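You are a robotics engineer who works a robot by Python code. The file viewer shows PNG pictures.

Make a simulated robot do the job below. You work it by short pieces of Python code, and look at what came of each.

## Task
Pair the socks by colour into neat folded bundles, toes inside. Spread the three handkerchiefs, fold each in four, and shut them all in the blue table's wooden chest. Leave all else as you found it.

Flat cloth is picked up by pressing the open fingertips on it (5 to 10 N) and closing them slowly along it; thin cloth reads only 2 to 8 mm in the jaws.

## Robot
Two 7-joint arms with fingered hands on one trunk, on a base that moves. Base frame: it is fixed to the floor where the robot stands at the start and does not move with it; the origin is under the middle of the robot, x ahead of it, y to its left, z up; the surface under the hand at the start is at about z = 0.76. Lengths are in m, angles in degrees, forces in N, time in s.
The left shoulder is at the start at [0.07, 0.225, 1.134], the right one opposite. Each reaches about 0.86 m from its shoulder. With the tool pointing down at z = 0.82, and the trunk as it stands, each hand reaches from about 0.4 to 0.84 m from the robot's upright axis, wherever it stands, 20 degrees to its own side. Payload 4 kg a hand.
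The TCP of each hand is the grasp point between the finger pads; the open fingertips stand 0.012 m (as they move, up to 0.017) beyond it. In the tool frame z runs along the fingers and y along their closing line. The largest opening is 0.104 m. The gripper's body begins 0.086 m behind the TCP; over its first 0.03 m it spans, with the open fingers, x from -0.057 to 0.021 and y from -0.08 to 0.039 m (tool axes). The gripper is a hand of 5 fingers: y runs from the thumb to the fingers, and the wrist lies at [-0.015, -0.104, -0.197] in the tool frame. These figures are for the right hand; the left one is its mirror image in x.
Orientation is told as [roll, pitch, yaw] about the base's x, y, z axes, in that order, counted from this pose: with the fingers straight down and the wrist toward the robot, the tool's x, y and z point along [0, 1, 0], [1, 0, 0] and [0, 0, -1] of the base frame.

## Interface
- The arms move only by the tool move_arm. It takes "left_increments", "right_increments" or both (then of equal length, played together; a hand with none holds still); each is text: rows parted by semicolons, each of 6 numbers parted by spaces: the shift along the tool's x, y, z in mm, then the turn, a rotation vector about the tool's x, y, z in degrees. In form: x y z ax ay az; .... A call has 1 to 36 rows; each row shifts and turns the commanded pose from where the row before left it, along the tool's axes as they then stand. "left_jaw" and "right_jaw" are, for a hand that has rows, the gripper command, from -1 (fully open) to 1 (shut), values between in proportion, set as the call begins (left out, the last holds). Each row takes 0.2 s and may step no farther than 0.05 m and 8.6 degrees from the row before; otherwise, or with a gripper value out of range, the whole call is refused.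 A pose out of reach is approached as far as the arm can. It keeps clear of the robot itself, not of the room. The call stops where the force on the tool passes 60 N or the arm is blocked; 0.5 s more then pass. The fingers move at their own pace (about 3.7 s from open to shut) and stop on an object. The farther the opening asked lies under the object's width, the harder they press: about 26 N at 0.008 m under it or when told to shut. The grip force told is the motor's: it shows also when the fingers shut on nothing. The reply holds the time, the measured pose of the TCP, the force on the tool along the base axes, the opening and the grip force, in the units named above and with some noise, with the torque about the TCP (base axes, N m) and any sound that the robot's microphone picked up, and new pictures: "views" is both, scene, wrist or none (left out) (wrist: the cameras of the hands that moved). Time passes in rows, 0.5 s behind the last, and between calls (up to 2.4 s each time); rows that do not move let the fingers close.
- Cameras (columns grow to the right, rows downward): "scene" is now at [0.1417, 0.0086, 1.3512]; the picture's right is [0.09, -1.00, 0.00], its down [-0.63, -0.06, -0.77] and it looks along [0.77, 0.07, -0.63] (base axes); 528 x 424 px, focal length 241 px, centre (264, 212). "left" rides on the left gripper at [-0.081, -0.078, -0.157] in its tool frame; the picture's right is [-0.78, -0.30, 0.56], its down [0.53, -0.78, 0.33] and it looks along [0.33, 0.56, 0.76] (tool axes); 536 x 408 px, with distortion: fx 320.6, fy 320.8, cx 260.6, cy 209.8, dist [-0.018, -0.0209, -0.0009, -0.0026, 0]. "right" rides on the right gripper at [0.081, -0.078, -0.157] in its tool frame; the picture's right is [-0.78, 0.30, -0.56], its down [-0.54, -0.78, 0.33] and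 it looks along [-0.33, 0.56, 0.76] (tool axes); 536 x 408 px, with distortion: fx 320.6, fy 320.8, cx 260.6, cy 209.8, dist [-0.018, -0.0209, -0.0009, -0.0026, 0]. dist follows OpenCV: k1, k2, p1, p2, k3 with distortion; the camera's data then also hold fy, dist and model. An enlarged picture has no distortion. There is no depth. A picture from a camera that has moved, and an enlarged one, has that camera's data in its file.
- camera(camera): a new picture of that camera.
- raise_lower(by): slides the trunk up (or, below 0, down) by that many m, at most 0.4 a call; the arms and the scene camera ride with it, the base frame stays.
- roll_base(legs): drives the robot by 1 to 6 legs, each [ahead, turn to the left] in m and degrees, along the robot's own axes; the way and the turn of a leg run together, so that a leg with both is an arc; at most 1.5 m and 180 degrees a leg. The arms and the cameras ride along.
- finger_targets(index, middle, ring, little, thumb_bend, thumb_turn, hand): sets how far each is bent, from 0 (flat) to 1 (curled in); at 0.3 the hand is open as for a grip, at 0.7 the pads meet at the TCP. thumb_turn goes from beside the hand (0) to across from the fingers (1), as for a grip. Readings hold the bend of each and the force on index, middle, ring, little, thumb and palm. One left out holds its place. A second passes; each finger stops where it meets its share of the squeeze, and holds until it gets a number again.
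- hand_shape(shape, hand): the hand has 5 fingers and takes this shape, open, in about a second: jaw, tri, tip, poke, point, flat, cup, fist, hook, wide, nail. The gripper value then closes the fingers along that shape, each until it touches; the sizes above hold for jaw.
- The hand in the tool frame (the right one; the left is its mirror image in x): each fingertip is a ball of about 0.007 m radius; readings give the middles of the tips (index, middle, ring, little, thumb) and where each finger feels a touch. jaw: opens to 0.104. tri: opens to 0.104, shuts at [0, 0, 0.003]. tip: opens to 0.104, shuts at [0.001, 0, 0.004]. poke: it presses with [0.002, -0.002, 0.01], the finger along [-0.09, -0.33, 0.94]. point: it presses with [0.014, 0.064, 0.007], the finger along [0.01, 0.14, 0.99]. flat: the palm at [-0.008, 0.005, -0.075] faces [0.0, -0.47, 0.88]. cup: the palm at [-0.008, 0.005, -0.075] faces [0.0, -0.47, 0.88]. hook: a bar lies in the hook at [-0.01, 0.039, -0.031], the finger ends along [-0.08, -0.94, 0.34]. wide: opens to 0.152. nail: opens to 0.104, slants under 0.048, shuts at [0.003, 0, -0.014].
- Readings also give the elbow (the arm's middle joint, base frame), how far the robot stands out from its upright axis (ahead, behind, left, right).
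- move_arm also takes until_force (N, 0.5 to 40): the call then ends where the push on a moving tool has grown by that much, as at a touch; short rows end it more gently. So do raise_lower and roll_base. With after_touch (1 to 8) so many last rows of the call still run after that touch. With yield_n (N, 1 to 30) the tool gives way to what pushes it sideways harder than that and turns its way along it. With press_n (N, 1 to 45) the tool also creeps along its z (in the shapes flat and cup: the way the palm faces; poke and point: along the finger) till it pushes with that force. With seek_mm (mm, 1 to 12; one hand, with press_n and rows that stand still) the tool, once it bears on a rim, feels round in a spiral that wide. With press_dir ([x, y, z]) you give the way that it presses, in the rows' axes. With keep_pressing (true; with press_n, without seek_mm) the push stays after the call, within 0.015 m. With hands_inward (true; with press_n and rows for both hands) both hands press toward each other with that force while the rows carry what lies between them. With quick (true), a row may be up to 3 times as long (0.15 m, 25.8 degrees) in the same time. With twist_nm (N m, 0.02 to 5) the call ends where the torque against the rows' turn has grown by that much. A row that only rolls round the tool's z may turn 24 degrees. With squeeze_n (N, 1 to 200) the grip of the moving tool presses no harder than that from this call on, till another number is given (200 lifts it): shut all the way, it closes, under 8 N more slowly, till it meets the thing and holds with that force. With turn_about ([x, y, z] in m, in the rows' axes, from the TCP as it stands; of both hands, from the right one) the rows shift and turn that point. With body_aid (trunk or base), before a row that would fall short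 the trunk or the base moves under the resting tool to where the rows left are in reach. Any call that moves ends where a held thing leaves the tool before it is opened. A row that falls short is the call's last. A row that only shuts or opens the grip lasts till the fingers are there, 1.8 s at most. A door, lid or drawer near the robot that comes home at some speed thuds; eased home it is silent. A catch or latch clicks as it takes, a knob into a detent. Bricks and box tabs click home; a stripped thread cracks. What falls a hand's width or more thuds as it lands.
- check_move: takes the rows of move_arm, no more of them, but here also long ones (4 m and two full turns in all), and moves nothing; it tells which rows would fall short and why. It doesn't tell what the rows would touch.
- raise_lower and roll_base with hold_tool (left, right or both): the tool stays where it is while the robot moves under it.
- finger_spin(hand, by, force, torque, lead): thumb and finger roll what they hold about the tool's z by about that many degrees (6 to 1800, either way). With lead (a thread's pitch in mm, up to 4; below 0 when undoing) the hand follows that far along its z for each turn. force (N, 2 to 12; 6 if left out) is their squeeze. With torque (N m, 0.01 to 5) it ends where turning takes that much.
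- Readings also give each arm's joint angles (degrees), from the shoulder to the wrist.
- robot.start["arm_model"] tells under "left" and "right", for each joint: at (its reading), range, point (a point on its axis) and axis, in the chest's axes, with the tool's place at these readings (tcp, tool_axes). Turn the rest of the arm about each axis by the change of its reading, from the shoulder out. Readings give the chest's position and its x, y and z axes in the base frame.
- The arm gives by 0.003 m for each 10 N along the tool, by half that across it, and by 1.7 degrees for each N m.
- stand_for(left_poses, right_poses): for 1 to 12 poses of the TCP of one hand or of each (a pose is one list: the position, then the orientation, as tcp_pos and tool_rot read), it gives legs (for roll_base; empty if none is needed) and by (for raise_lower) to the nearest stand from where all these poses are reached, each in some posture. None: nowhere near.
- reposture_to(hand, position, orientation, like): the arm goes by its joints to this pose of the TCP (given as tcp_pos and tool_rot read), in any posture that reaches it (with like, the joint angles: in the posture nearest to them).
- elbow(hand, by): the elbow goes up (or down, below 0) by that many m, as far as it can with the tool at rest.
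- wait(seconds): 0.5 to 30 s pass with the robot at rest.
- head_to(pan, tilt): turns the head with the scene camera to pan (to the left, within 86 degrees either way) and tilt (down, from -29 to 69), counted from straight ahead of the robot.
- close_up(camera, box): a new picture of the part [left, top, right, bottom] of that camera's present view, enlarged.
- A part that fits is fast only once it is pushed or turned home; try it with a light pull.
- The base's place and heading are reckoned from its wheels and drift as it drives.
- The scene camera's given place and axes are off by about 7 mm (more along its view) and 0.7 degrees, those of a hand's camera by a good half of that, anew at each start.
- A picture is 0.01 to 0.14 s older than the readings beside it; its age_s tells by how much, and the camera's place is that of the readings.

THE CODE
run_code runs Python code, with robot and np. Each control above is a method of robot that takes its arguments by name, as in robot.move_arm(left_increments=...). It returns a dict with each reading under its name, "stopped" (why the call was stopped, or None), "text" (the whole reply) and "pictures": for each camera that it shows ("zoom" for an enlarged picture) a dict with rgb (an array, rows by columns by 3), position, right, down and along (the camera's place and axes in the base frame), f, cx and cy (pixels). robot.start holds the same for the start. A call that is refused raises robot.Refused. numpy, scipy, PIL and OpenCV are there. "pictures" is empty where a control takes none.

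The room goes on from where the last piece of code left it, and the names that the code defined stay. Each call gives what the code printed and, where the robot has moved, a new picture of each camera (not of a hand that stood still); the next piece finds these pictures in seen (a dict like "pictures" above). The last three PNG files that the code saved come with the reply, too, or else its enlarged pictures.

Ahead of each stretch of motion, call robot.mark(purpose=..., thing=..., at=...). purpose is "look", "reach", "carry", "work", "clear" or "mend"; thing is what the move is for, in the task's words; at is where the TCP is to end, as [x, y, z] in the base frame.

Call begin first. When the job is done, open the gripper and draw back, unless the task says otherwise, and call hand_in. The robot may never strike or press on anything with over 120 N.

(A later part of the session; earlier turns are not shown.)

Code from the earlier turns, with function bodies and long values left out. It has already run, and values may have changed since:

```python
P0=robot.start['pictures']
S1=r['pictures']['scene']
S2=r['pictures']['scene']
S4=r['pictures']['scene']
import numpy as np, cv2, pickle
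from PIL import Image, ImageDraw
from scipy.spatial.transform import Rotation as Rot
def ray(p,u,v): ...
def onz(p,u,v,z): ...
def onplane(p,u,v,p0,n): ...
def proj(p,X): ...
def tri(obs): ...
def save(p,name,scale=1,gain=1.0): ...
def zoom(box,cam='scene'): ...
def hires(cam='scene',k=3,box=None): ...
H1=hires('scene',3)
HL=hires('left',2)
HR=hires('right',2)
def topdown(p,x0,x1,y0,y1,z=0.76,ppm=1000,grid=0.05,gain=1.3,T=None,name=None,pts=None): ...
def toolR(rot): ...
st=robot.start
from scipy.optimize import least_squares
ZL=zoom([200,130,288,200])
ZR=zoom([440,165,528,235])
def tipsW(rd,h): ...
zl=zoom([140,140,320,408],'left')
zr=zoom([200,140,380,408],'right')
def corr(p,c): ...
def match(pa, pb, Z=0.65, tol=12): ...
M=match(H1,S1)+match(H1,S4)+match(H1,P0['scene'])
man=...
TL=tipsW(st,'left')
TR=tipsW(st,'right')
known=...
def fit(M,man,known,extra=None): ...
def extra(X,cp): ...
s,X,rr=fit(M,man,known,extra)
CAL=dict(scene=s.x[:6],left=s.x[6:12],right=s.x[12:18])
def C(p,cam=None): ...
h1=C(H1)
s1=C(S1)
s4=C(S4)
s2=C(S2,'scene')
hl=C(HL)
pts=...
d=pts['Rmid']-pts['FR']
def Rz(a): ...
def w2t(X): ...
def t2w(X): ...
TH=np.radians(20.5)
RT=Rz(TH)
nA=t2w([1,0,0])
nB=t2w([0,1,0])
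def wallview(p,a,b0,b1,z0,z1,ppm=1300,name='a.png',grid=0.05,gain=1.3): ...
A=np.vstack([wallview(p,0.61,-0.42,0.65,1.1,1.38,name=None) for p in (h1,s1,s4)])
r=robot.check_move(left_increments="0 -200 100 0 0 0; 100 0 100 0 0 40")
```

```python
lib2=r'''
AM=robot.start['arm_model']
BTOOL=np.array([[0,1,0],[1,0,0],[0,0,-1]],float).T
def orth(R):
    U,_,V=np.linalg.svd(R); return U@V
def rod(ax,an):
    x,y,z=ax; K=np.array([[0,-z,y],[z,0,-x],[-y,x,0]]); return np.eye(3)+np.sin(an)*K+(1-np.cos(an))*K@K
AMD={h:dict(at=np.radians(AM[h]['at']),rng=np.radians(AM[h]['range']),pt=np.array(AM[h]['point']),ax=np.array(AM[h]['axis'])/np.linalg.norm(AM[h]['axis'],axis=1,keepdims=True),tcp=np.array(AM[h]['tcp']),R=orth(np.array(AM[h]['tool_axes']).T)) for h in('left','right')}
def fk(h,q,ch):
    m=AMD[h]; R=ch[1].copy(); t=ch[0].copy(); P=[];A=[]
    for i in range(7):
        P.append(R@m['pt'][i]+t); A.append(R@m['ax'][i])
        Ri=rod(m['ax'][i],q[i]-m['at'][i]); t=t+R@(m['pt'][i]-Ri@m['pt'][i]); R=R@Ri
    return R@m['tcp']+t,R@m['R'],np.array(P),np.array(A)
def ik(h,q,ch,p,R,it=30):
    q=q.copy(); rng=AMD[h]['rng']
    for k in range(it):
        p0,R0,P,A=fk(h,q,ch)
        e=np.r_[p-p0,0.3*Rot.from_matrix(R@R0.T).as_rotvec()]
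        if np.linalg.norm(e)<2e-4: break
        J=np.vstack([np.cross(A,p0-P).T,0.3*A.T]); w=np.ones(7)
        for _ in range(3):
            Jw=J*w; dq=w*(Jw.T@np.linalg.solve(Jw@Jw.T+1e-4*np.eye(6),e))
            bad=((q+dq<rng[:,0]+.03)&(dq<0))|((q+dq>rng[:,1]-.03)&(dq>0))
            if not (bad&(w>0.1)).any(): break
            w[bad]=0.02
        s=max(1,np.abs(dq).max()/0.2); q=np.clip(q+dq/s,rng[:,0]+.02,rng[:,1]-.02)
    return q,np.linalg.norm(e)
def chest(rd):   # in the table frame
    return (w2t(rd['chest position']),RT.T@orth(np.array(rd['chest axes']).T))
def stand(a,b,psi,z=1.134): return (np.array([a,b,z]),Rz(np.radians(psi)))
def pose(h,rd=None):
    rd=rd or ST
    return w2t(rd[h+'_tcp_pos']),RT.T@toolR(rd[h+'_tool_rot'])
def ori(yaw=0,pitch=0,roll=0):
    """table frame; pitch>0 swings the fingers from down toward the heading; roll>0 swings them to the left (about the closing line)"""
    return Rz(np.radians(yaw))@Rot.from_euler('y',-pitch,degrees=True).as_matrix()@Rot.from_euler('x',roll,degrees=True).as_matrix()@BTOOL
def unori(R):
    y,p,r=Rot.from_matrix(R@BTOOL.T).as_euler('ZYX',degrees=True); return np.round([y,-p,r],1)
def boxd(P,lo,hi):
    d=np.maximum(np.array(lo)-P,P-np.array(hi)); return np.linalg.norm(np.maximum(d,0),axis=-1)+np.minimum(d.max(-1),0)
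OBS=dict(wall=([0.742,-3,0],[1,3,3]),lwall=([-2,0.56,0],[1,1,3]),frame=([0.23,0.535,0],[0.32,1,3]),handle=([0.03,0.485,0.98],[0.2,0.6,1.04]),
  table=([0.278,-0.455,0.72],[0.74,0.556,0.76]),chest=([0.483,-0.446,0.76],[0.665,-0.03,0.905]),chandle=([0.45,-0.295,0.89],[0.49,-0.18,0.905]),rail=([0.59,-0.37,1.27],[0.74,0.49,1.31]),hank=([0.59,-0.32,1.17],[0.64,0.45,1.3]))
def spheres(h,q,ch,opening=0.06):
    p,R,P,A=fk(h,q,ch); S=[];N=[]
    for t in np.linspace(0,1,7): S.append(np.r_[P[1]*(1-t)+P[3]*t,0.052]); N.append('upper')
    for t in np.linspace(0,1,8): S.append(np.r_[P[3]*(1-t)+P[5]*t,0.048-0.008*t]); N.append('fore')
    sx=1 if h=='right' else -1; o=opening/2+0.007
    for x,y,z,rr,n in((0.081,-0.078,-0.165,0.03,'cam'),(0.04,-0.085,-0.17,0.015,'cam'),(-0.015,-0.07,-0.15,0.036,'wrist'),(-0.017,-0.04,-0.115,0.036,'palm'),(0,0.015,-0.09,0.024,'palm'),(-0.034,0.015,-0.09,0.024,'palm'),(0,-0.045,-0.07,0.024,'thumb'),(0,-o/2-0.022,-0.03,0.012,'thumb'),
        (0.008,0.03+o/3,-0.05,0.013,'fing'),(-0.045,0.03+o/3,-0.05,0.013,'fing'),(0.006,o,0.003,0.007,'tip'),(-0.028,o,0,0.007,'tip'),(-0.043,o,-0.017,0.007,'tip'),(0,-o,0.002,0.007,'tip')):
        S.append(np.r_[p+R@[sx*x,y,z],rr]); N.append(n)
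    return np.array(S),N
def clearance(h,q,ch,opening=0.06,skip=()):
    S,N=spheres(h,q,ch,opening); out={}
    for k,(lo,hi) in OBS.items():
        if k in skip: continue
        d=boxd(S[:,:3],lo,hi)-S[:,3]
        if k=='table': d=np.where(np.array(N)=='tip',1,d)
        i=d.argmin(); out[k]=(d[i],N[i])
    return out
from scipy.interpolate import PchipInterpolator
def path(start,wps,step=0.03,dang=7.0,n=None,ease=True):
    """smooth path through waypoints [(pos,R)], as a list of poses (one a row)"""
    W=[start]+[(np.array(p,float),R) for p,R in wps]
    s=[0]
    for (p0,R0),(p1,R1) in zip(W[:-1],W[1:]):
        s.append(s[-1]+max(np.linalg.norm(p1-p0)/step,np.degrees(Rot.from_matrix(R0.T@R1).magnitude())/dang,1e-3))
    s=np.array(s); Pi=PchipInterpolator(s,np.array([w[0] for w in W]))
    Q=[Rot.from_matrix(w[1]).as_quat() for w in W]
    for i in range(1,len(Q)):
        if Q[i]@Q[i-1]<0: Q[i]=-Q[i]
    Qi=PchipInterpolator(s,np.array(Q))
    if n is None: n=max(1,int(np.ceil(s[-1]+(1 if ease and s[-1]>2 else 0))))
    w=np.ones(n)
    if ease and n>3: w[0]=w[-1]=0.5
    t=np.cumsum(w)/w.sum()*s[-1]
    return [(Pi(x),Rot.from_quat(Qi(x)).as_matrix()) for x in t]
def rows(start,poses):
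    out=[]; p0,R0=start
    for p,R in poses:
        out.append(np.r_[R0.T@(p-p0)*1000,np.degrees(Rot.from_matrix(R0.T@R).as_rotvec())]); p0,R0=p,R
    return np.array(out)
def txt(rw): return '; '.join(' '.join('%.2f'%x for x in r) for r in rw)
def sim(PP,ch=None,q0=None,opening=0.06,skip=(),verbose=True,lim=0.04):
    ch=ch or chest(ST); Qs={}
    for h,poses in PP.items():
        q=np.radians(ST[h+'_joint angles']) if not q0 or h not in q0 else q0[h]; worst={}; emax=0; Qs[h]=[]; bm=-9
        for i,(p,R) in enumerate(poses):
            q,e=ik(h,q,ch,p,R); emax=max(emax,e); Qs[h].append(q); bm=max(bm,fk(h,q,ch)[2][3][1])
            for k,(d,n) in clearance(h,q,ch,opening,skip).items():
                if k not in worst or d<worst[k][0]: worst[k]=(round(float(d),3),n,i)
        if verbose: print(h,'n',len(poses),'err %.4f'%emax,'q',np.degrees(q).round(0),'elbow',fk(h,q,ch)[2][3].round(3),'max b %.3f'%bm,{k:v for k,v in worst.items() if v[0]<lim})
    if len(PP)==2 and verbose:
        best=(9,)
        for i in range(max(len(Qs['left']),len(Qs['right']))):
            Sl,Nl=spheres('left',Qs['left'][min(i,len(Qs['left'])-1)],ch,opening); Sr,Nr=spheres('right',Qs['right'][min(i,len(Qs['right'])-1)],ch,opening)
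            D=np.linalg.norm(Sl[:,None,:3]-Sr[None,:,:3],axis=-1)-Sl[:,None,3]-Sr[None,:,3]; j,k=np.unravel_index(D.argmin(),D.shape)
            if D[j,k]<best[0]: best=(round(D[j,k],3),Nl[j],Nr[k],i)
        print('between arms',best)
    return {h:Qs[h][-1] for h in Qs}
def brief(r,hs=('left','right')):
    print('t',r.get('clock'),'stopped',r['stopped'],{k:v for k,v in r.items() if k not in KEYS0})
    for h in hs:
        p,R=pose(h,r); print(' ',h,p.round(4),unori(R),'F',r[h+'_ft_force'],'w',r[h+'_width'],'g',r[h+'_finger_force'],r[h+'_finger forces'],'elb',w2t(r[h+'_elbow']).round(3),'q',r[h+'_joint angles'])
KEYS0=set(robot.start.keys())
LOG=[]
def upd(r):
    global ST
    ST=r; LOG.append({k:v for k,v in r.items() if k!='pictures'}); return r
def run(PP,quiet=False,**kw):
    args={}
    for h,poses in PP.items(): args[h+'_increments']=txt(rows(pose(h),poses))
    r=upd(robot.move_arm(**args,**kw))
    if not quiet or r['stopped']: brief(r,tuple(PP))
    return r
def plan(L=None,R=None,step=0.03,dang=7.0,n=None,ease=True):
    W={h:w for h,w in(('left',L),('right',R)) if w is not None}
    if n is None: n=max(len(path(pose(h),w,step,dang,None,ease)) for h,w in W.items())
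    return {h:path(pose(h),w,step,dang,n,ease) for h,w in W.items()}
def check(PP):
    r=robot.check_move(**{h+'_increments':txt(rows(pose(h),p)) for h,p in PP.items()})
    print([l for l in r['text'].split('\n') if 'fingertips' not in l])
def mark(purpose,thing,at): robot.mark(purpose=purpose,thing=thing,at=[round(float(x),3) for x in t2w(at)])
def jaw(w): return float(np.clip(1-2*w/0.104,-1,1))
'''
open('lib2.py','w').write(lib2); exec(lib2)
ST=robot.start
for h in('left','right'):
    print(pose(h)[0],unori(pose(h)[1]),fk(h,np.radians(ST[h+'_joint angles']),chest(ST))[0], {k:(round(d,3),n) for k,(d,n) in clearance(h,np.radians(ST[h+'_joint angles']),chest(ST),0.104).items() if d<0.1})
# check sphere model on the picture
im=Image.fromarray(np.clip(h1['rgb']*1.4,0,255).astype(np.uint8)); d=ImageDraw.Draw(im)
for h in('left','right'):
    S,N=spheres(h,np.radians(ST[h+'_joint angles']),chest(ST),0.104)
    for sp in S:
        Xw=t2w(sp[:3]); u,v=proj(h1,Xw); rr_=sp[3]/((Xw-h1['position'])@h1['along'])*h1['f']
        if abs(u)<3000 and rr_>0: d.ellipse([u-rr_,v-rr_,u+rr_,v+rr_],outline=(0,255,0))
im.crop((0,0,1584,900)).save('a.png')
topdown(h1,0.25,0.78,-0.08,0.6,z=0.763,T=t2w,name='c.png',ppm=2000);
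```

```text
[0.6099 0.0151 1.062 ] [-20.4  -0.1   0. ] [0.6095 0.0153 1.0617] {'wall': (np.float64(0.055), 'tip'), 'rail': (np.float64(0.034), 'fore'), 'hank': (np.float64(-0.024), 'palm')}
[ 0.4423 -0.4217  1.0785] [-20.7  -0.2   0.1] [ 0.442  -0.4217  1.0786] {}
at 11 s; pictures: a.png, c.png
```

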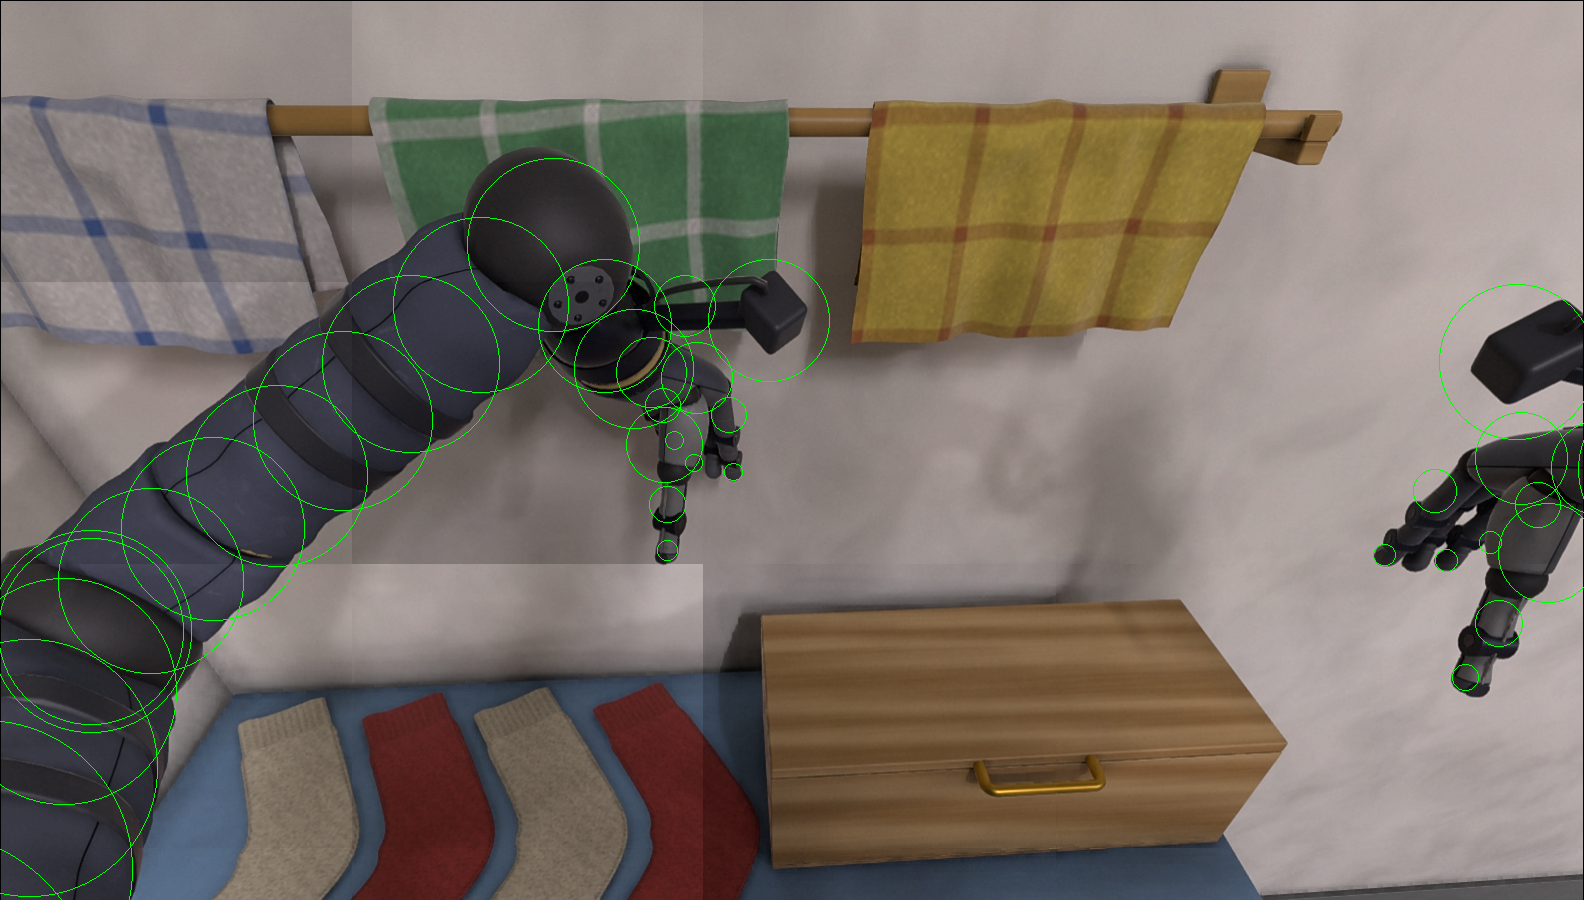

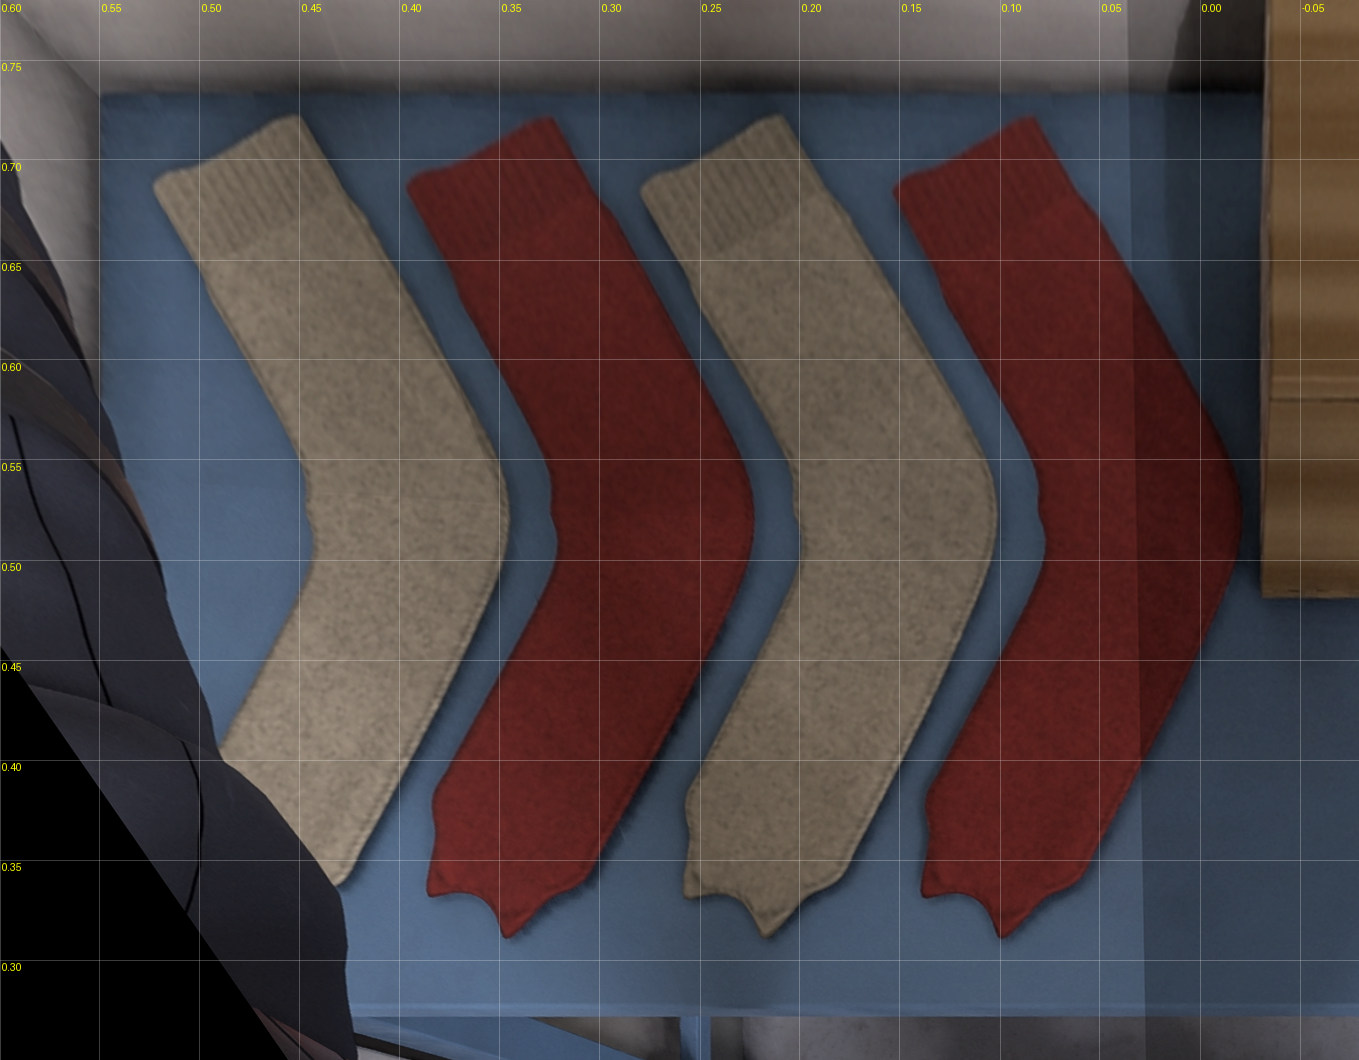

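```python
OBS['hank']=([0.595,-0.32,1.175],[0.64,0.45,1.3])
def turnsim(Q,held,ch0,dpsi,n=12):
    """joint paths while the base turns in place"""
    Q=dict(Q); worst={}
    tgt={h:fk(h,Q[h],ch0)[:2] for h in held}
    for t in np.linspace(0,1,n+1)[1:]:
        ch=(ch0[0],Rz(np.radians(dpsi*t))@ch0[1])
        for h in Q:
            if h in held:
                Q[h],e=ik(h,Q[h],ch,*tgt[h])
                if e>0.002: print('short',h,t,e)
            for k,(d,nm) in clearance(h,Q[h],ch).items():
                if d<worst.get((h,k),(0.04,))[0]: worst[(h,k)]=(round(float(d),3),nm,round(t,2))
    for h in Q:
        p,R,P,A=fk(h,Q[h],ch); print(' after turn',h,p.round(3),unori(R),np.degrees(Q[h]).round(0),'elbow',P[3].round(3))
    print(' ',worst)
    return Q,ch
PP=plan(L=[([0.55,0.03,1.0],ori(-15)),([0.42,0.10,0.88],ori(0))],R=[([0.43,-0.42,0.97],ori(-20))])
Q=sim(PP); check(PP)
Q,ch=turnsim(Q,['left'],chest(ST),45)
for dpsi in (25,35):
  print('== second turn',dpsi)
  Q2,ch2=turnsim(Q,['left','right'],ch,dpsi)
  for yawL in (0,20,63):
    print('-- yawL',yawL)
    Wl=[];Wr=[]
    for db,z in((0,0.775),(0,0.93),(0.243,0.93),(0.243,0.775),(0.243,0.85),(0.367,0.85),(0.367,0.775),(0.367,0.93),(0.0,0.93),(0.122,0.775)):
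        Wl.append(([0.36,0.098+db,z],ori(yawL))); Wr.append(([0.672,0.10+db,z],ori(27)))
    P2={'left':path(fk('left',Q2['left'],ch2)[:2],Wl,n=80),'right':path(fk('right',Q2['right'],ch2)[:2],Wr,n=80)}
    sim(P2,ch2,Q2)
```

```text
left n 11 err 0.0439 q [  28.   52.  -37.  143.   30. -112.   76.] elbow [0.338 0.385 0.955] max b 0.394 {'hank': (-0.008, 'palm', 0)}
right n 11 err 0.0001 q [  69.   56.  -57.  115. -124.   85. -129.] elbow [ 0.072 -0.549  1.072] max b -0.541 {}
between arms (np.float64(0.24), 'cam', 'cam', 2)
['left hand would fall short: row 9, 10, 11 (row 9: joint 4 at its end (1 is at the shoulder); short by 0.024 m and 2.0 degrees; the last pose is in reach with the trunk moved by 0.1 m; with body_aid the robot looks for a place from which the rows are in reach)']
 after turn left [0.453 0.094 0.867] [ 2.3 -3.6  2.2] [  54.    3.  -68.  106.   26. -100.   55.] elbow [0.219 0.345 0.947]
 after turn right [0.601 0.007 0.97 ] [25. -0.  0.] [  69.   56.  -57.  115. -124.   85. -129.] elbow [ 0.439 -0.337  1.072]
  {('right', 'hank'): (0.039, 'wrist', np.float64(1.0))}
== second turn 25
 after turn left [0.453 0.094 0.867] [ 2.3 -3.6  2.2] [ 64. -20. -82.  84.  36. -84.  50.] elbow [0.154 0.32  1.006]
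 after turn right [0.601 0.007 0.97 ] [25. -0.  0.] [  59.  106.  -57.  131. -113.   65. -120.] elbow [ 0.422 -0.348  1.183]
  {('right', 'hank'): (0.039, 'wrist', np.float64(0.08))}
-- yawL 0
left n 80 err 0.0002 q [ 58.  11. -88. 106.  31. -68.  48.] elbow [0.021 0.438 0.959] max b 0.502 {'lwall': (0.006, 'upper', 52), 'frame': (0.013, 'fore', 51), 'handle': (-0.051, 'fore', 49), 'table': (0.033, 'thumb', 79)}
right n 80 err 0.0002 q [  54.   56.  -68.   91. -143.   63. -114.] elbow [ 0.525 -0.139  1.023] max b 0.157 {'wall': (-0.001, 'fing', 79), 'lwall': (0.026, 'cam', 43), 'table': (0.033, 'thumb', 79), 'chest': (0.035, 'tip', 1), 'hank': (0.009, 'fore', 70)}
between arms (np.float64(0.052), 'cam', 'upper', 13)
-- yawL 20
left n 80 err 0.0002 q [ 56.   7. -89. 107.  22. -82.  69.] elbow [0.038 0.418 0.949] max b 0.494 {'lwall': (0.014, 'upper', 52), 'frame': (0.03, 'palm', 52), 'handle': (-0.038, 'fore', 50), 'table': (0.033, 'thumb', 79)}
right n 80 err 0.0002 q [  54.   56.  -68.   91. -143.   63. -114.] elbow [ 0.525 -0.139  1.023] max b 0.157 {'wall': (-0.001, 'fing', 79), 'lwall': (0.026, 'cam', 43), 'table': (0.033, 'thumb', 79), 'chest': (0.035, 'tip', 1), 'hank': (0.009, 'fore', 70)}
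between arms (np.float64(0.048), 'cam', 'upper', 13)
-- yawL 63
left n 80 err 0.0305 q [  75.  -10. -107.   96.   43.  -98.  124.] elbow [0.133 0.386 1.046] max b 0.499 {'lwall': (0.009, 'upper', 53), 'frame': (0.009, 'fing', 44), 'handle': (-0.026, 'fore', 47), 'table': (0.03, 'thumb', 11)}
right n 80 err 0.0002 q [  54.   56.  -68.   91. -143.   63. -114.] elbow [ 0.525 -0.139  1.023] max b 0.157 {'wall': (-0.001, 'fing', 79), 'lwall': (0.026, 'cam', 43), 'table': (0.033, 'thumb', 79), 'chest': (0.035, 'tip', 1), 'hank': (0.009, 'fore', 70)}
between arms (np.float64(0.066), 'cam', 'fore', 46)
== second turn 35
short left 0.8333333333333333 0.023712527344600297
short left 0.9166666666666666 0.052105940533282435
short left 1.0 0.08048603757776576
 after turn left [0.427 0.154 0.849] [ 9.9 -6.6  1.3] [ 66. -22. -85.  82.  41. -81.  50.] elbow [0.102 0.338 1.013]
 after turn right [0.601 0.007 0.97 ] [25. -0.  0.] [  61.  127.  -67.  134. -110.   54. -122.] elbow [ 0.388 -0.329  1.229]
  {('right', 'hank'): (0.039, 'wrist', np.float64(0.08))}
-- yawL 0
left n 80 err 0.0002 q [ 62.   1. -93.  98.  36. -63.  45.] elbow [0.003 0.416 0.976] max b 0.473 {'lwall': (0.035, 'upper', 53), 'frame': (0.015, 'fore', 41), 'handle': (-0.032, 'fore', 48), 'table': (0.033, 'thumb', 5)}
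right n 80 err 0.0002 q [  57.   74.  -79.   99. -141.   57. -103.] elbow [ 0.546 -0.129  1.076] max b 0.114 {'wall': (-0.001, 'fing', 79), 'lwall': (0.026, 'cam', 43), 'table': (0.033, 'thumb', 79), 'chest': (0.035, 'tip', 1), 'hank': (0.008, 'fore', 70)}
between arms (np.float64(0.015), 'cam', 'upper', 69)
-- yawL 20
left n 80 err 0.0054 q [  74.   -6. -106.   99.   34.  -69.   80.] elbow [0.045 0.416 1.037] max b 0.487 {'lwall': (0.021, 'upper', 51), 'frame': (0.03, 'palm', 52), 'handle': (-0.027, 'fore', 43), 'table': (0.033, 'thumb', 5)}
right n 80 err 0.0002 q [  57.   74.  -79.   99. -141.   57. -103.] elbow [ 0.546 -0.129  1.076] max b 0.114 {'wall': (-0.001, 'fing', 79), 'lwall': (0.026, 'cam', 43), 'table': (0.033, 'thumb', 79), 'chest': (0.035, 'tip', 1), 'hank': (0.008, 'fore', 70)}
between arms (np.float64(0.019), 'cam', 'upper', 12)
-- yawL 63
left n 80 err 0.0731 q [  57.  -16.  -95.   88.   22. -104.  103.] elbow [0.07  0.343 0.964] max b 0.464 {'lwall': (0.024, 'fing', 53), 'frame': (0.009, 'fing', 44), 'handle': (-0.006, 'upper', 47), 'table': (0.012, 'thumb', 9)}
right n 80 err 0.0002 q [  57.   74.  -79.   99. -141.   57. -103.] elbow [ 0.546 -0.129  1.076] max b 0.114 {'wall': (-0.001, 'fing', 79), 'lwall': (0.026, 'cam', 43), 'table': (0.033, 'thumb', 79), 'chest': (0.035, 'tip', 1), 'hank': (0.008, 'fore', 70)}
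between arms (np.float64(0.058), 'fore', 'upper', 16)
at 11 s; pictures: scene
```

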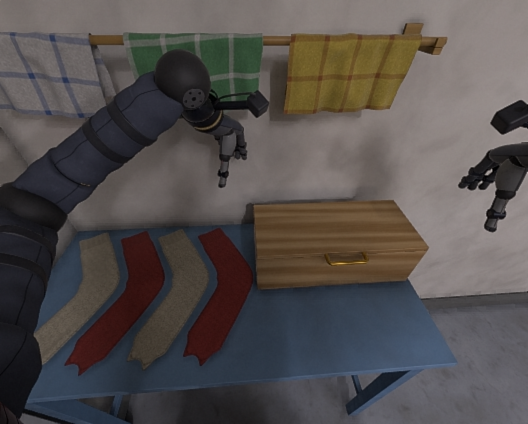

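```python
def swivel_solutions(h,ch,p,R,q0):
    """all postures along the elbow circle, in the wrist branch of q0"""
    q,e=ik(h,q0,ch,p,R,60)
    if e>0.002: return []
    out=[q]
    for sg in(1,-1):
        qq=q.copy(); nprev=None
        for k in range(14):
            p0,R0,P,A=fk(h,qq,ch); J=np.vstack([np.cross(A,p0-P).T,0.3*A.T]); n=np.linalg.svd(J)[2][-1]
            if nprev is None: n*=sg*np.sign(n[2])
            elif n@nprev<0: n=-n
            nprev=n; q2=qq+0.2*n
            if (q2<AMD[h]['rng'][:,0]+.05).any() or (q2>AMD[h]['rng'][:,1]-.05).any(): break
            qq,e=ik(h,q2,ch,p,R,5)
            if e>0.002: break
            out.append(qq)
    return out
qL0=np.radians([50,10,-70,100,25,-85,55]); qR0=np.radians([55,55,-65,90,-135,65,-110])
def evalstand(a,b,psi,z,yawL,yawR=27):
    ch=stand(a,b,psi,z); res=[]
    for db,zz in((0.367,0.772),(0.367,0.85),(0.3,0.92),(0,0.772),(0,0.92)):
        row=[]
        for h,p,R,q0 in(('left',[0.365,0.095+db,zz],ori(yawL),qL0),('right',[0.668,0.098+db,zz],ori(yawR),qR0)):
            sol=swivel_solutions(h,ch,np.array(p),R,q0)
            if not sol: row.append('X'); continue
            cl=[min(d for k,(d,n) in clearance(h,q,ch,skip=('wall','table')).items()) for q in sol]
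            row.append('%d:%.3f/%.3f'%(len(sol),min(cl),cl[0]))
        res.append(' '.join(row))
    print((a,b,psi,z,yawL),' | '.join(res))
for a,b,psi,z in((0.05,0,50,1.134),(0.05,0,60,1.134),(0.08,0.02,55,1.234),(0.08,0.02,45,1.2),(0.1,0.0,50,1.234),(0.12,0.0,55,1.26),(0.12,-0.04,55,1.2),(0.08,-0.03,55,1.134)):
    for yawL in(10,35): evalstand(a,b,psi,z,yawL)
```

```text
(0.05, 0, 50, 1.134, 10) 23:-0.056/-0.025 11:0.028/0.028 | 22:-0.051/-0.042 12:0.024/0.028 | 22:-0.042/-0.037 13:-0.029/0.019 | 17:0.049/0.125 20:-0.053/0.043 | 12:0.050/0.101 24:-0.051/0.019
(0.05, 0, 50, 1.134, 35) 21:-0.046/0.003 11:0.028/0.028 | 21:-0.041/-0.026 12:0.024/0.028 | 22:-0.039/-0.037 13:-0.029/0.019 | 14:0.088/0.110 20:-0.053/0.043 | 4:0.091/0.091 24:-0.051/0.019
(0.05, 0, 60, 1.134, 10) 20:-0.039/-0.010 11:0.010/0.028 | 20:-0.037/-0.020 13:-0.016/0.028 | 20:-0.019/-0.011 14:-0.052/0.019 | 13:0.064/0.132 18:-0.041/-0.011 | 9:0.062/0.112 23:-0.011/0.002
(0.05, 0, 60, 1.134, 35) 19:-0.028/0.022 11:0.010/0.028 | 20:-0.023/-0.001 13:-0.016/0.028 | 21:-0.016/-0.004 14:-0.052/0.019 | 10:0.110/0.110 18:-0.041/-0.011 | X 23:-0.011/0.002
(0.08, 0.02, 55, 1.234, 10) 23:-0.043/-0.024 10:-0.000/0.028 | 22:-0.032/-0.032 11:-0.036/0.028 | 22:-0.022/-0.013 13:-0.073/0.003 | 17:0.061/0.111 X | 15:0.056/0.092 20:-0.047/-0.030
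(0.08, 0.02, 55, 1.234, 35) 20:-0.030/0.005 10:-0.000/0.028 | 20:-0.020/-0.010 11:-0.036/0.028 | 22:-0.014/-0.010 13:-0.073/0.003 | 15:0.100/0.110 X | 3:0.158/0.158 20:-0.047/-0.030
(0.08, 0.02, 45, 1.2, 10) 24:-0.059/-0.050 10:0.028/0.028 | 24:-0.049/-0.047 11:0.002/0.028 | 24:-0.049/-0.037 13:-0.051/0.019 | 19:0.042/0.094 13:-0.040/0.031 | 10:0.043/0.081 21:-0.032/-0.015
(0.08, 0.02, 45, 1.2, 35) 22:-0.053/-0.025 10:0.028/0.028 | 23:-0.047/-0.036 11:0.002/0.028 | 23:-0.042/-0.041 13:-0.051/0.019 | 17:0.085/0.110 13:-0.040/0.031 | 1:0.158/0.158 21:-0.032/-0.015
(0.1, 0.0, 50, 1.234, 10) 24:-0.040/-0.025 10:0.028/0.028 | 24:-0.025/-0.025 10:-0.020/0.028 | 24:-0.019/-0.006 12:-0.074/0.006 | 19:0.053/0.103 X | 19:0.048/0.086 21:-0.068/-0.054
(0.1, 0.0, 50, 1.234, 35) 22:-0.027/0.003 10:0.028/0.028 | 21:-0.016/-0.010 10:-0.020/0.028 | 23:-0.014/-0.010 12:-0.074/0.006 | 18:0.092/0.110 X | 4:0.158/0.158 21:-0.068/-0.054
(0.12, 0.0, 55, 1.26, 10) 24:-0.031/-0.013 9:-0.011/0.028 | 23:-0.012/-0.012 10:-0.055/0.016 | 24:-0.007/0.015 12:-0.067/-0.024 | 19:0.062/0.115 X | 19:0.056/0.090 23:-0.073/-0.067
(0.12, 0.0, 55, 1.26, 35) 22:-0.011/0.018 9:-0.011/0.028 | 21:-0.002/0.006 10:-0.055/0.016 | 22:-0.002/0.011 12:-0.067/-0.024 | 18:0.099/0.110 X | 3:0.095/0.095 23:-0.073/-0.067
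(0.12, -0.04, 55, 1.2, 10) 25:-0.022/-0.006 10:0.014/0.028 | 23:-0.010/-0.009 10:-0.034/0.028 | 24:0.015/0.015 12:-0.070/0.012 | 21:0.059/0.127 X | 21:0.054/0.101 21:-0.058/-0.050
(0.12, -0.04, 55, 1.2, 35) 21:-0.003/0.024 10:0.014/0.028 | 22:0.005/0.020 10:-0.034/0.028 | 23:0.014/0.022 12:-0.070/0.012 | 19:0.094/0.110 X | 6:0.092/0.092 21:-0.058/-0.050
(0.08, -0.03, 55, 1.134, 10) 23:-0.033/-0.009 11:0.028/0.028 | 21:-0.029/-0.015 12:-0.005/0.028 | 22:-0.013/-0.006 13:-0.056/0.019 | 18:0.055/0.132 19:-0.049/0.034 | 13:0.055/0.109 25:-0.067/-0.008
(0.08, -0.03, 55, 1.134, 35) 21:-0.024/0.024 11:0.028/0.028 | 21:-0.018/0.004 12:-0.005/0.028 | 22:-0.013/-0.003 13:-0.056/0.019 | 16:0.092/0.110 19:-0.049/0.034 | 7:0.090/0.090 25:-0.067/-0.008
at 11 s; pictures: none, as the robot has not moved
```

```python
PP0=plan(L=[(w2t([0.53,0.228,0.985]),pose('left')[1])],R=[(w2t([0.50,-0.26,0.99]),pose('right')[1])])
Q=sim(PP0); check(PP0)
ch=stand(0.015,-0.089,0)
for h in Q: print(h,fk(h,Q[h],ch)[0],{k:(round(d,3),n) for k,(d,n) in clearance(h,Q[h],ch).items() if d<0.06})
s0=fk('left',Q['left'],ch)[:2]
segs=[[([0.62,0.40,0.88],ori()),([0.66,0.443,0.80],ori()),([0.66,0.443,0.775],ori())],
 [([0.62,0.443,0.84],ori()),([0.42,0.43,1.11],ori()),([0.38,0.33,1.135],ori()),([0.34,0.2,1.13],ori())],
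 [([0.66,0.2,0.78],ori())],
 [([0.55,0.2,0.85],ori()),([0.36,0.22,0.80],ori()),([0.36,0.22,0.775],ori())],
 [([0.45,0.2,0.88],ori()),([0.58,0.17,0.79],ori())],
 [([0.66,0.076,0.775],ori())],
 [([0.42,0.09,1.11],ori()),([0.34,0.32,1.13],ori())],
 [([0.66,0.32,0.78],ori())]]
q=dict(left=Q['left'])
for sg in segs:
    P=path(s0,sg); q=sim({'left':P},ch,q,skip=('table',)); s0=P[-1]
```

```text
left n 5 err 0.0000 q [ 67.  54. -53. 119.  55. -92.  53.] elbow [0.418 0.358 1.065] max b 0.358 {'rail': (0.039, 'fore', 0), 'hank': (-0.014, 'palm', 0)}
right n 5 err 0.0000 q [  69.   64.  -54.  124. -119.   88. -126.] elbow [ 0.031 -0.559  1.086] max b -0.544 {}
between arms (np.float64(0.249), 'cam', 'cam', 0)
['every row is in reach']
left [0.5448 0.139  0.985 ] {}
right [ 0.5148 -0.349   0.99  ] {}
left n 15 err 0.0000 q [ 52.  54. -51.  52.  76. -46. -12.] elbow [0.255 0.395 1.019] max b 0.443 {'wall': (0.027, 'fing', 14), 'handle': (0.002, 'upper', 8)}
left n 23 err 0.0001 q [  81.   76.  -24.  140.  100. -111.   60.] elbow [0.176 0.454 1.138] max b 0.466 {'wall': (0.034, 'fing', 0), 'frame': (0.029, 'fore', 6), 'handle': (-0.002, 'upper', 3)}
left n 17 err 0.0000 q [ 49.  44. -54.  84.  41. -60.  36.] elbow [0.278 0.355 0.98 ] max b 0.457 {'wall': (0.027, 'fing', 16), 'handle': (0.001, 'upper', 7)}
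left n 13 err 0.0048 q [ 15.  89. -58. 140.  12. -52.  82.] elbow [0.102 0.465 1.112] max b 0.466 {'wall': (0.038, 'fing', 0), 'handle': (-0.012, 'upper', 6)}
left n 12 err 0.0002 q [ 40.  51. -50. 105.  35. -68.  47.] elbow [0.235 0.381 0.972] max b 0.466 {'handle': (-0.012, 'upper', 5)}
left n 6 err 0.0000 q [ 49.  30. -55.  85.  29. -69.  45.] elbow [0.314 0.285 0.949] max b 0.373 {'wall': (0.027, 'fing', 5), 'chest': (0.013, 'cam', 5)}
left n 23 err 0.0000 q [ 83. 107. -41. 128. 103. -88.  26.] elbow [0.004 0.456 1.159] max b 0.466 {'wall': (0.038, 'fing', 0), 'chest': (0.029, 'cam', 0)}
left n 17 err 0.0000 q [ 60.  57. -71.  74.  62. -44.  23.] elbow [0.259 0.401 1.04 ] max b 0.466 {'wall': (0.027, 'fing', 16), 'handle': (0.008, 'upper', 12)}
at 11 s; pictures: scene
```

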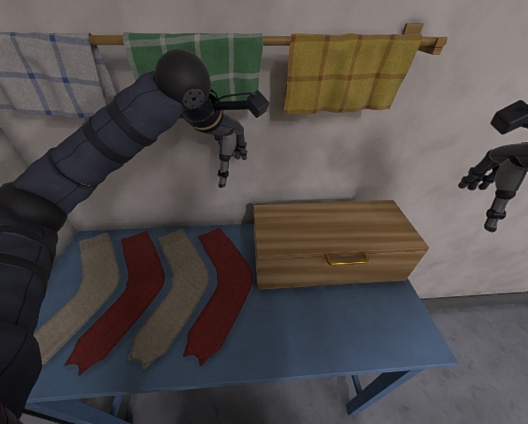

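```python
def aim(p,Xt,half=44):
    u,v=proj(p,t2w(Xt)); Hh,W=p['rgb'].shape[:2]; hv=half*0.8
    u=np.clip(u,half,W-half); v=np.clip(v,hv,Hh-hv); return [u-half,v-hv,u+half,v+hv]
mark('look','door handle beside the table',pose('left')[0])
r=upd(robot.head_to(pan=86,tilt=25)); Za=C(zoom([160,235,260,315]),'scene'); save(Za,'a.png',2,1.8)
r=upd(robot.head_to(pan=58,tilt=35)); p=r['pictures']['scene']; Zb=C(zoom(aim(p,[0.13,0.53,0.98],60)),'scene'); save(Zb,'b.png',2,1.8)
H2=C(hires('scene',3,[100,40,400,240]),'scene'); save(H2,'c.png',1.5,1.4)
```

```text
at 14 s; pictures: scene, a.png, b.png, c.png
```

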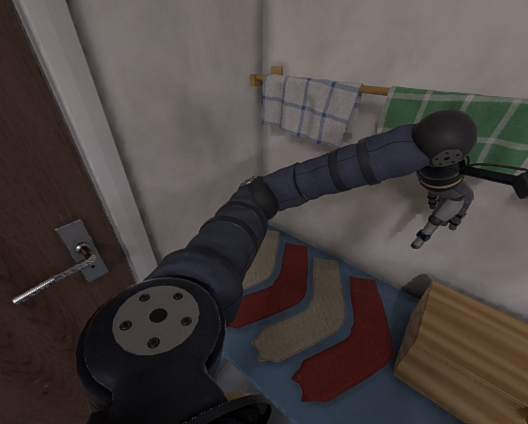

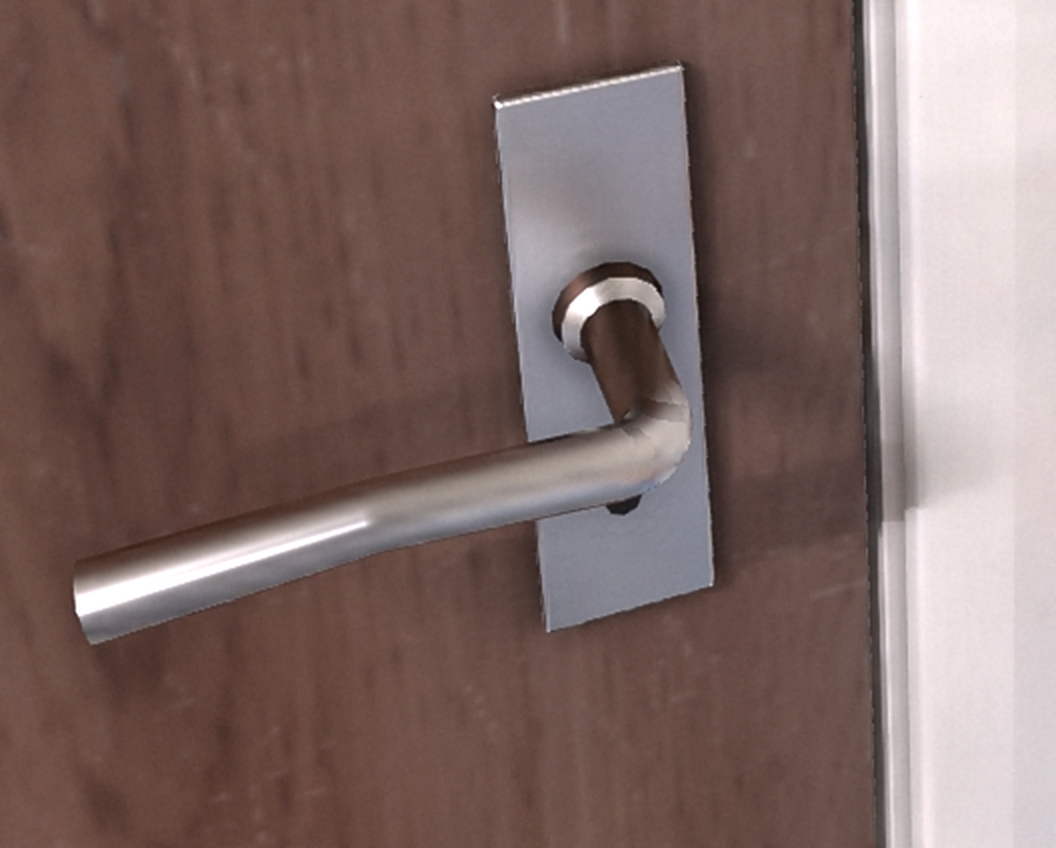

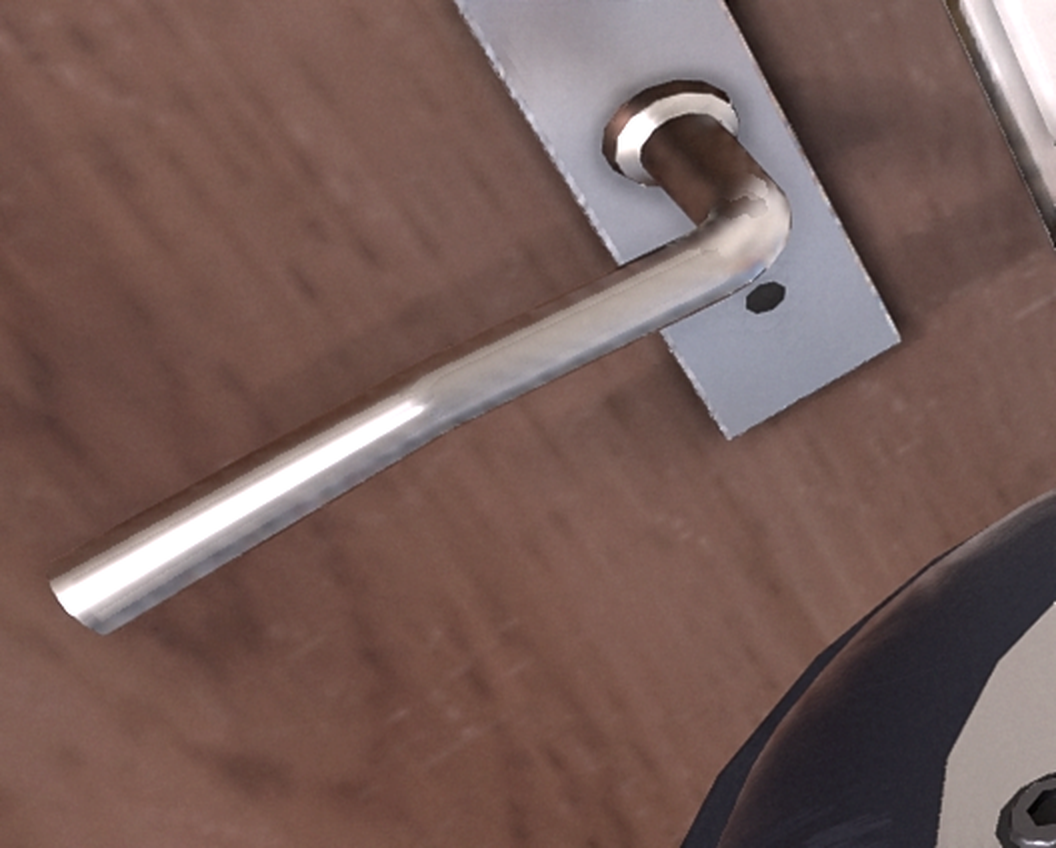

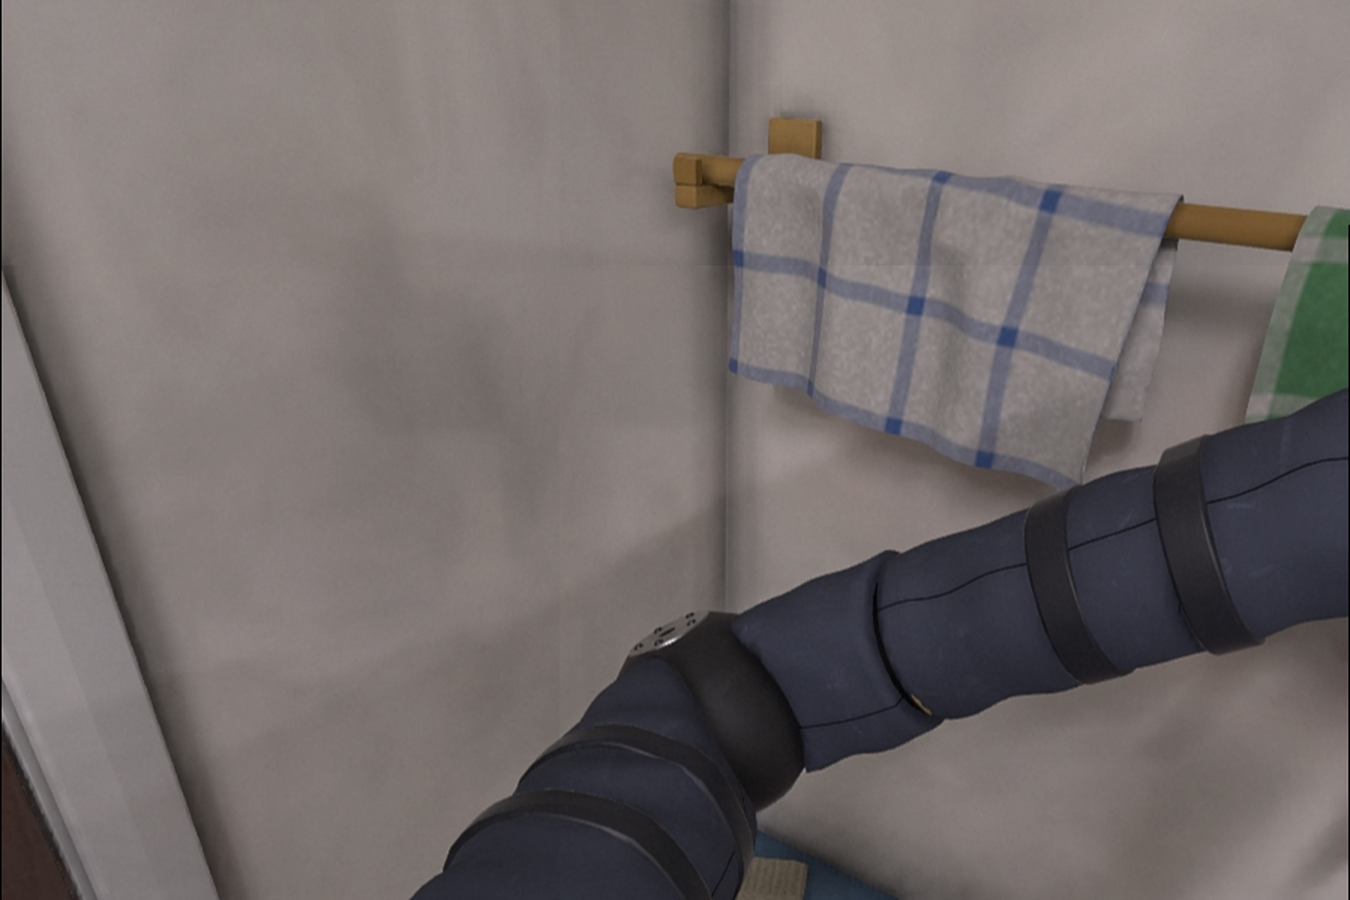

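```python
for nm,(a,b) in dict(plateBL=((548,631),(729,439)),plateBR=((713,585),(901,341)),end=((92,642),(102,634)),end2=((77,563),(51,581)),hub=((610,312),(672,134))).items():
    x,e=tri([(Za,a[0]/2,a[1]/2),(Zb,b[0]/2,b[1]/2)]); print(nm,w2t(x),np.round(e,4))
for nm,(a,b) in dict(brk=((680,207),(530/3,259/3)),blueBL=((731,372),(586/3,372/3))).items():
    print(nm,w2t(onplane(H2,a[0]/1.5,a[1]/1.5,t2w([0.6,0,0]),nA)))
print(w2t(onplane(H2,730/1.5,300/1.5,t2w([0.742,0,0]),nA)))
```

```text
plateBL [0.1486 0.5318 0.9509] [0.0003 0.0003]
plateBR [0.1874 0.5319 0.9505] [0.0003 0.0003]
end [0.058  0.4772 1.0298] [0.0005 0.0005]
end2 [0.0566 0.4928 1.0344] [0.0017 0.0017]
hub [0.1678 0.5286 1.0366] [0.0005 0.0005]
brk [0.6    0.4734 1.2785]
blueBL [0.6    0.4378 1.2001]
[0.742  0.5537 1.2009]
at 14 s; pictures: none, as the robot has not moved
```

```python
OBS['handle']=([0.05,0.468,1.02],[0.18,0.6,1.05]); OBS['lwall']=([-2,0.553,0],[1,1,3]); OBS['frame']=([0.21,0.505,0],[0.31,1,3]); OBS['door']=([-0.8,0.53,0],[0.21,1,3])
print('leg foot',w2t(onz(h1,1050,1245,0)), 'base front',w2t(onz(s4,270,402,0.25)))
mark('reach','beige sock at the corner',[0.57,0.07,0.98])
PP0=plan(L=[(w2t([0.53,0.228,0.98]),pose('left')[1])],R=[(w2t([0.50,-0.26,0.99]),pose('right')[1])])
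Qp=sim(PP0)
r=run(PP0,left_jaw=jaw(0.06))
r=upd(robot.roll_base(legs=[[0,-55],[0.16,0],[0,75.5]])); brief(r); print(r['robot x, y, heading'],chest(r)[0])
r=upd(robot.head_to(pan=25,tilt=45))
```

```text
leg foot [ 0.301  -0.4169  0.    ] base front [ 0.1715 -0.1994  0.25  ]
left n 5 err 0.0000 q [ 67.  54. -53. 119.  55. -91.  54.] elbow [0.417 0.359 1.063] max b 0.359 {'rail': (0.039, 'fore', 0), 'hank': (-0.014, 'palm', 0)}
right n 5 err 0.0000 q [  69.   64.  -54.  124. -119.   88. -126.] elbow [ 0.031 -0.559  1.086] max b -0.544 {}
between arms (np.float64(0.249), 'cam', 'cam', 0)
t 15.7 stopped None {"left joints allow a turn about the tool's z of": [210.0, -140.0], "right joints allow a turn about the tool's z of": [310.0, -30.0]}
  left [0.5755 0.0284 0.9797] [-20.4  -0.    0. ] F [-1.2, -0.7, 0.5] w 0.0547 g 0.2 [0.1, 0.0, 0.0, 0.0, 0.0, 0.0] elb [0.416 0.359 1.061] q [66.0, 53.9, -52.3, 119.5, 54.7, -91.5, 53.6]
  right [ 0.3774 -0.4188  0.9898] [-20.7  -0.1   0.1] F [0.0, -0.4, 0.9] w 0.1037 g 0.0 [0.0, 0.0, 0.0, 0.0, 0.1, 0.0] elb [ 0.03  -0.56   1.087] q [68.7, 63.7, -54.2, 124.5, -119.1, 87.6, -126.2]
t 22.9 stopped None {}
  left [0.5663 0.0753 0.9798] [ 0.5 -0.1  0. ] F [-1.8, 0.8, -0.1] w 0.0604 g 0.1 [0.1, 0.0, 0.0, 0.0, 0.0, 0.1] elb [0.3   0.328 1.061] q [66.0, 53.8, -52.3, 119.3, 54.7, -91.5, 53.4]
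  right [ 0.5393 -0.4131  0.9894] [ 0.2 -0.1  0.1] F [-1.2, 0.1, -0.6] w 0.1037 g 0.0 [0.1, 0.1, 0.1, 0.1, 0.1, 0.0] elb [ 0.265 -0.668  1.087] q [68.7, 63.7, -54.2, 124.6, -119.1, 87.7, -126.2]
[0.0858, -0.1357, 21.1] [ 0.0381 -0.1561  1.1341]
at 24 s; pictures: scene, right, left
```

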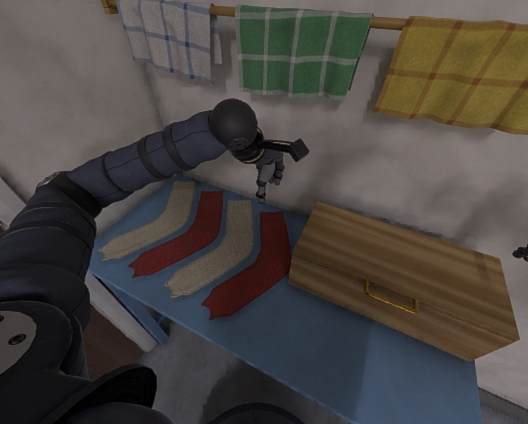

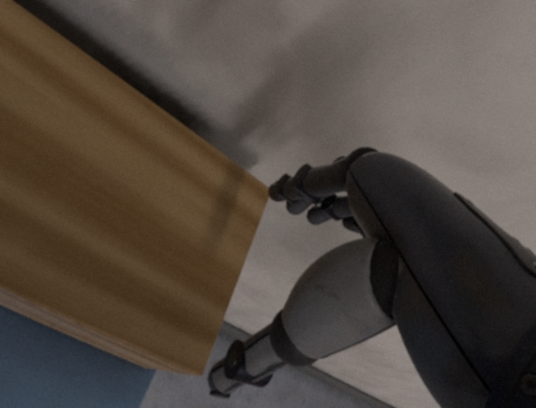

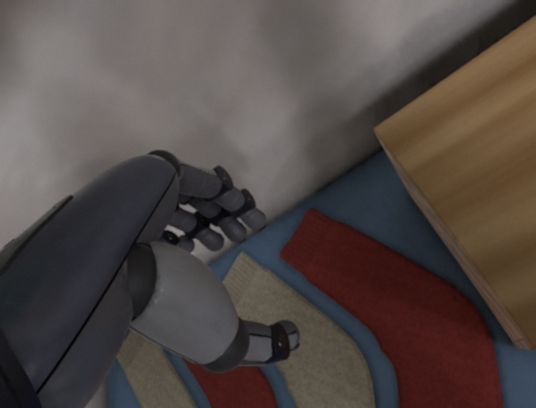

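```python
H3=C(hires('scene',3),'scene'); save(H3,'a.png',1,1.4)
topdown(H3,0.25,0.78,-0.08,0.6,z=0.763,T=t2w,name='c.png',ppm=2000);
```

```text
at 24 s; pictures: a.png, c.png
```

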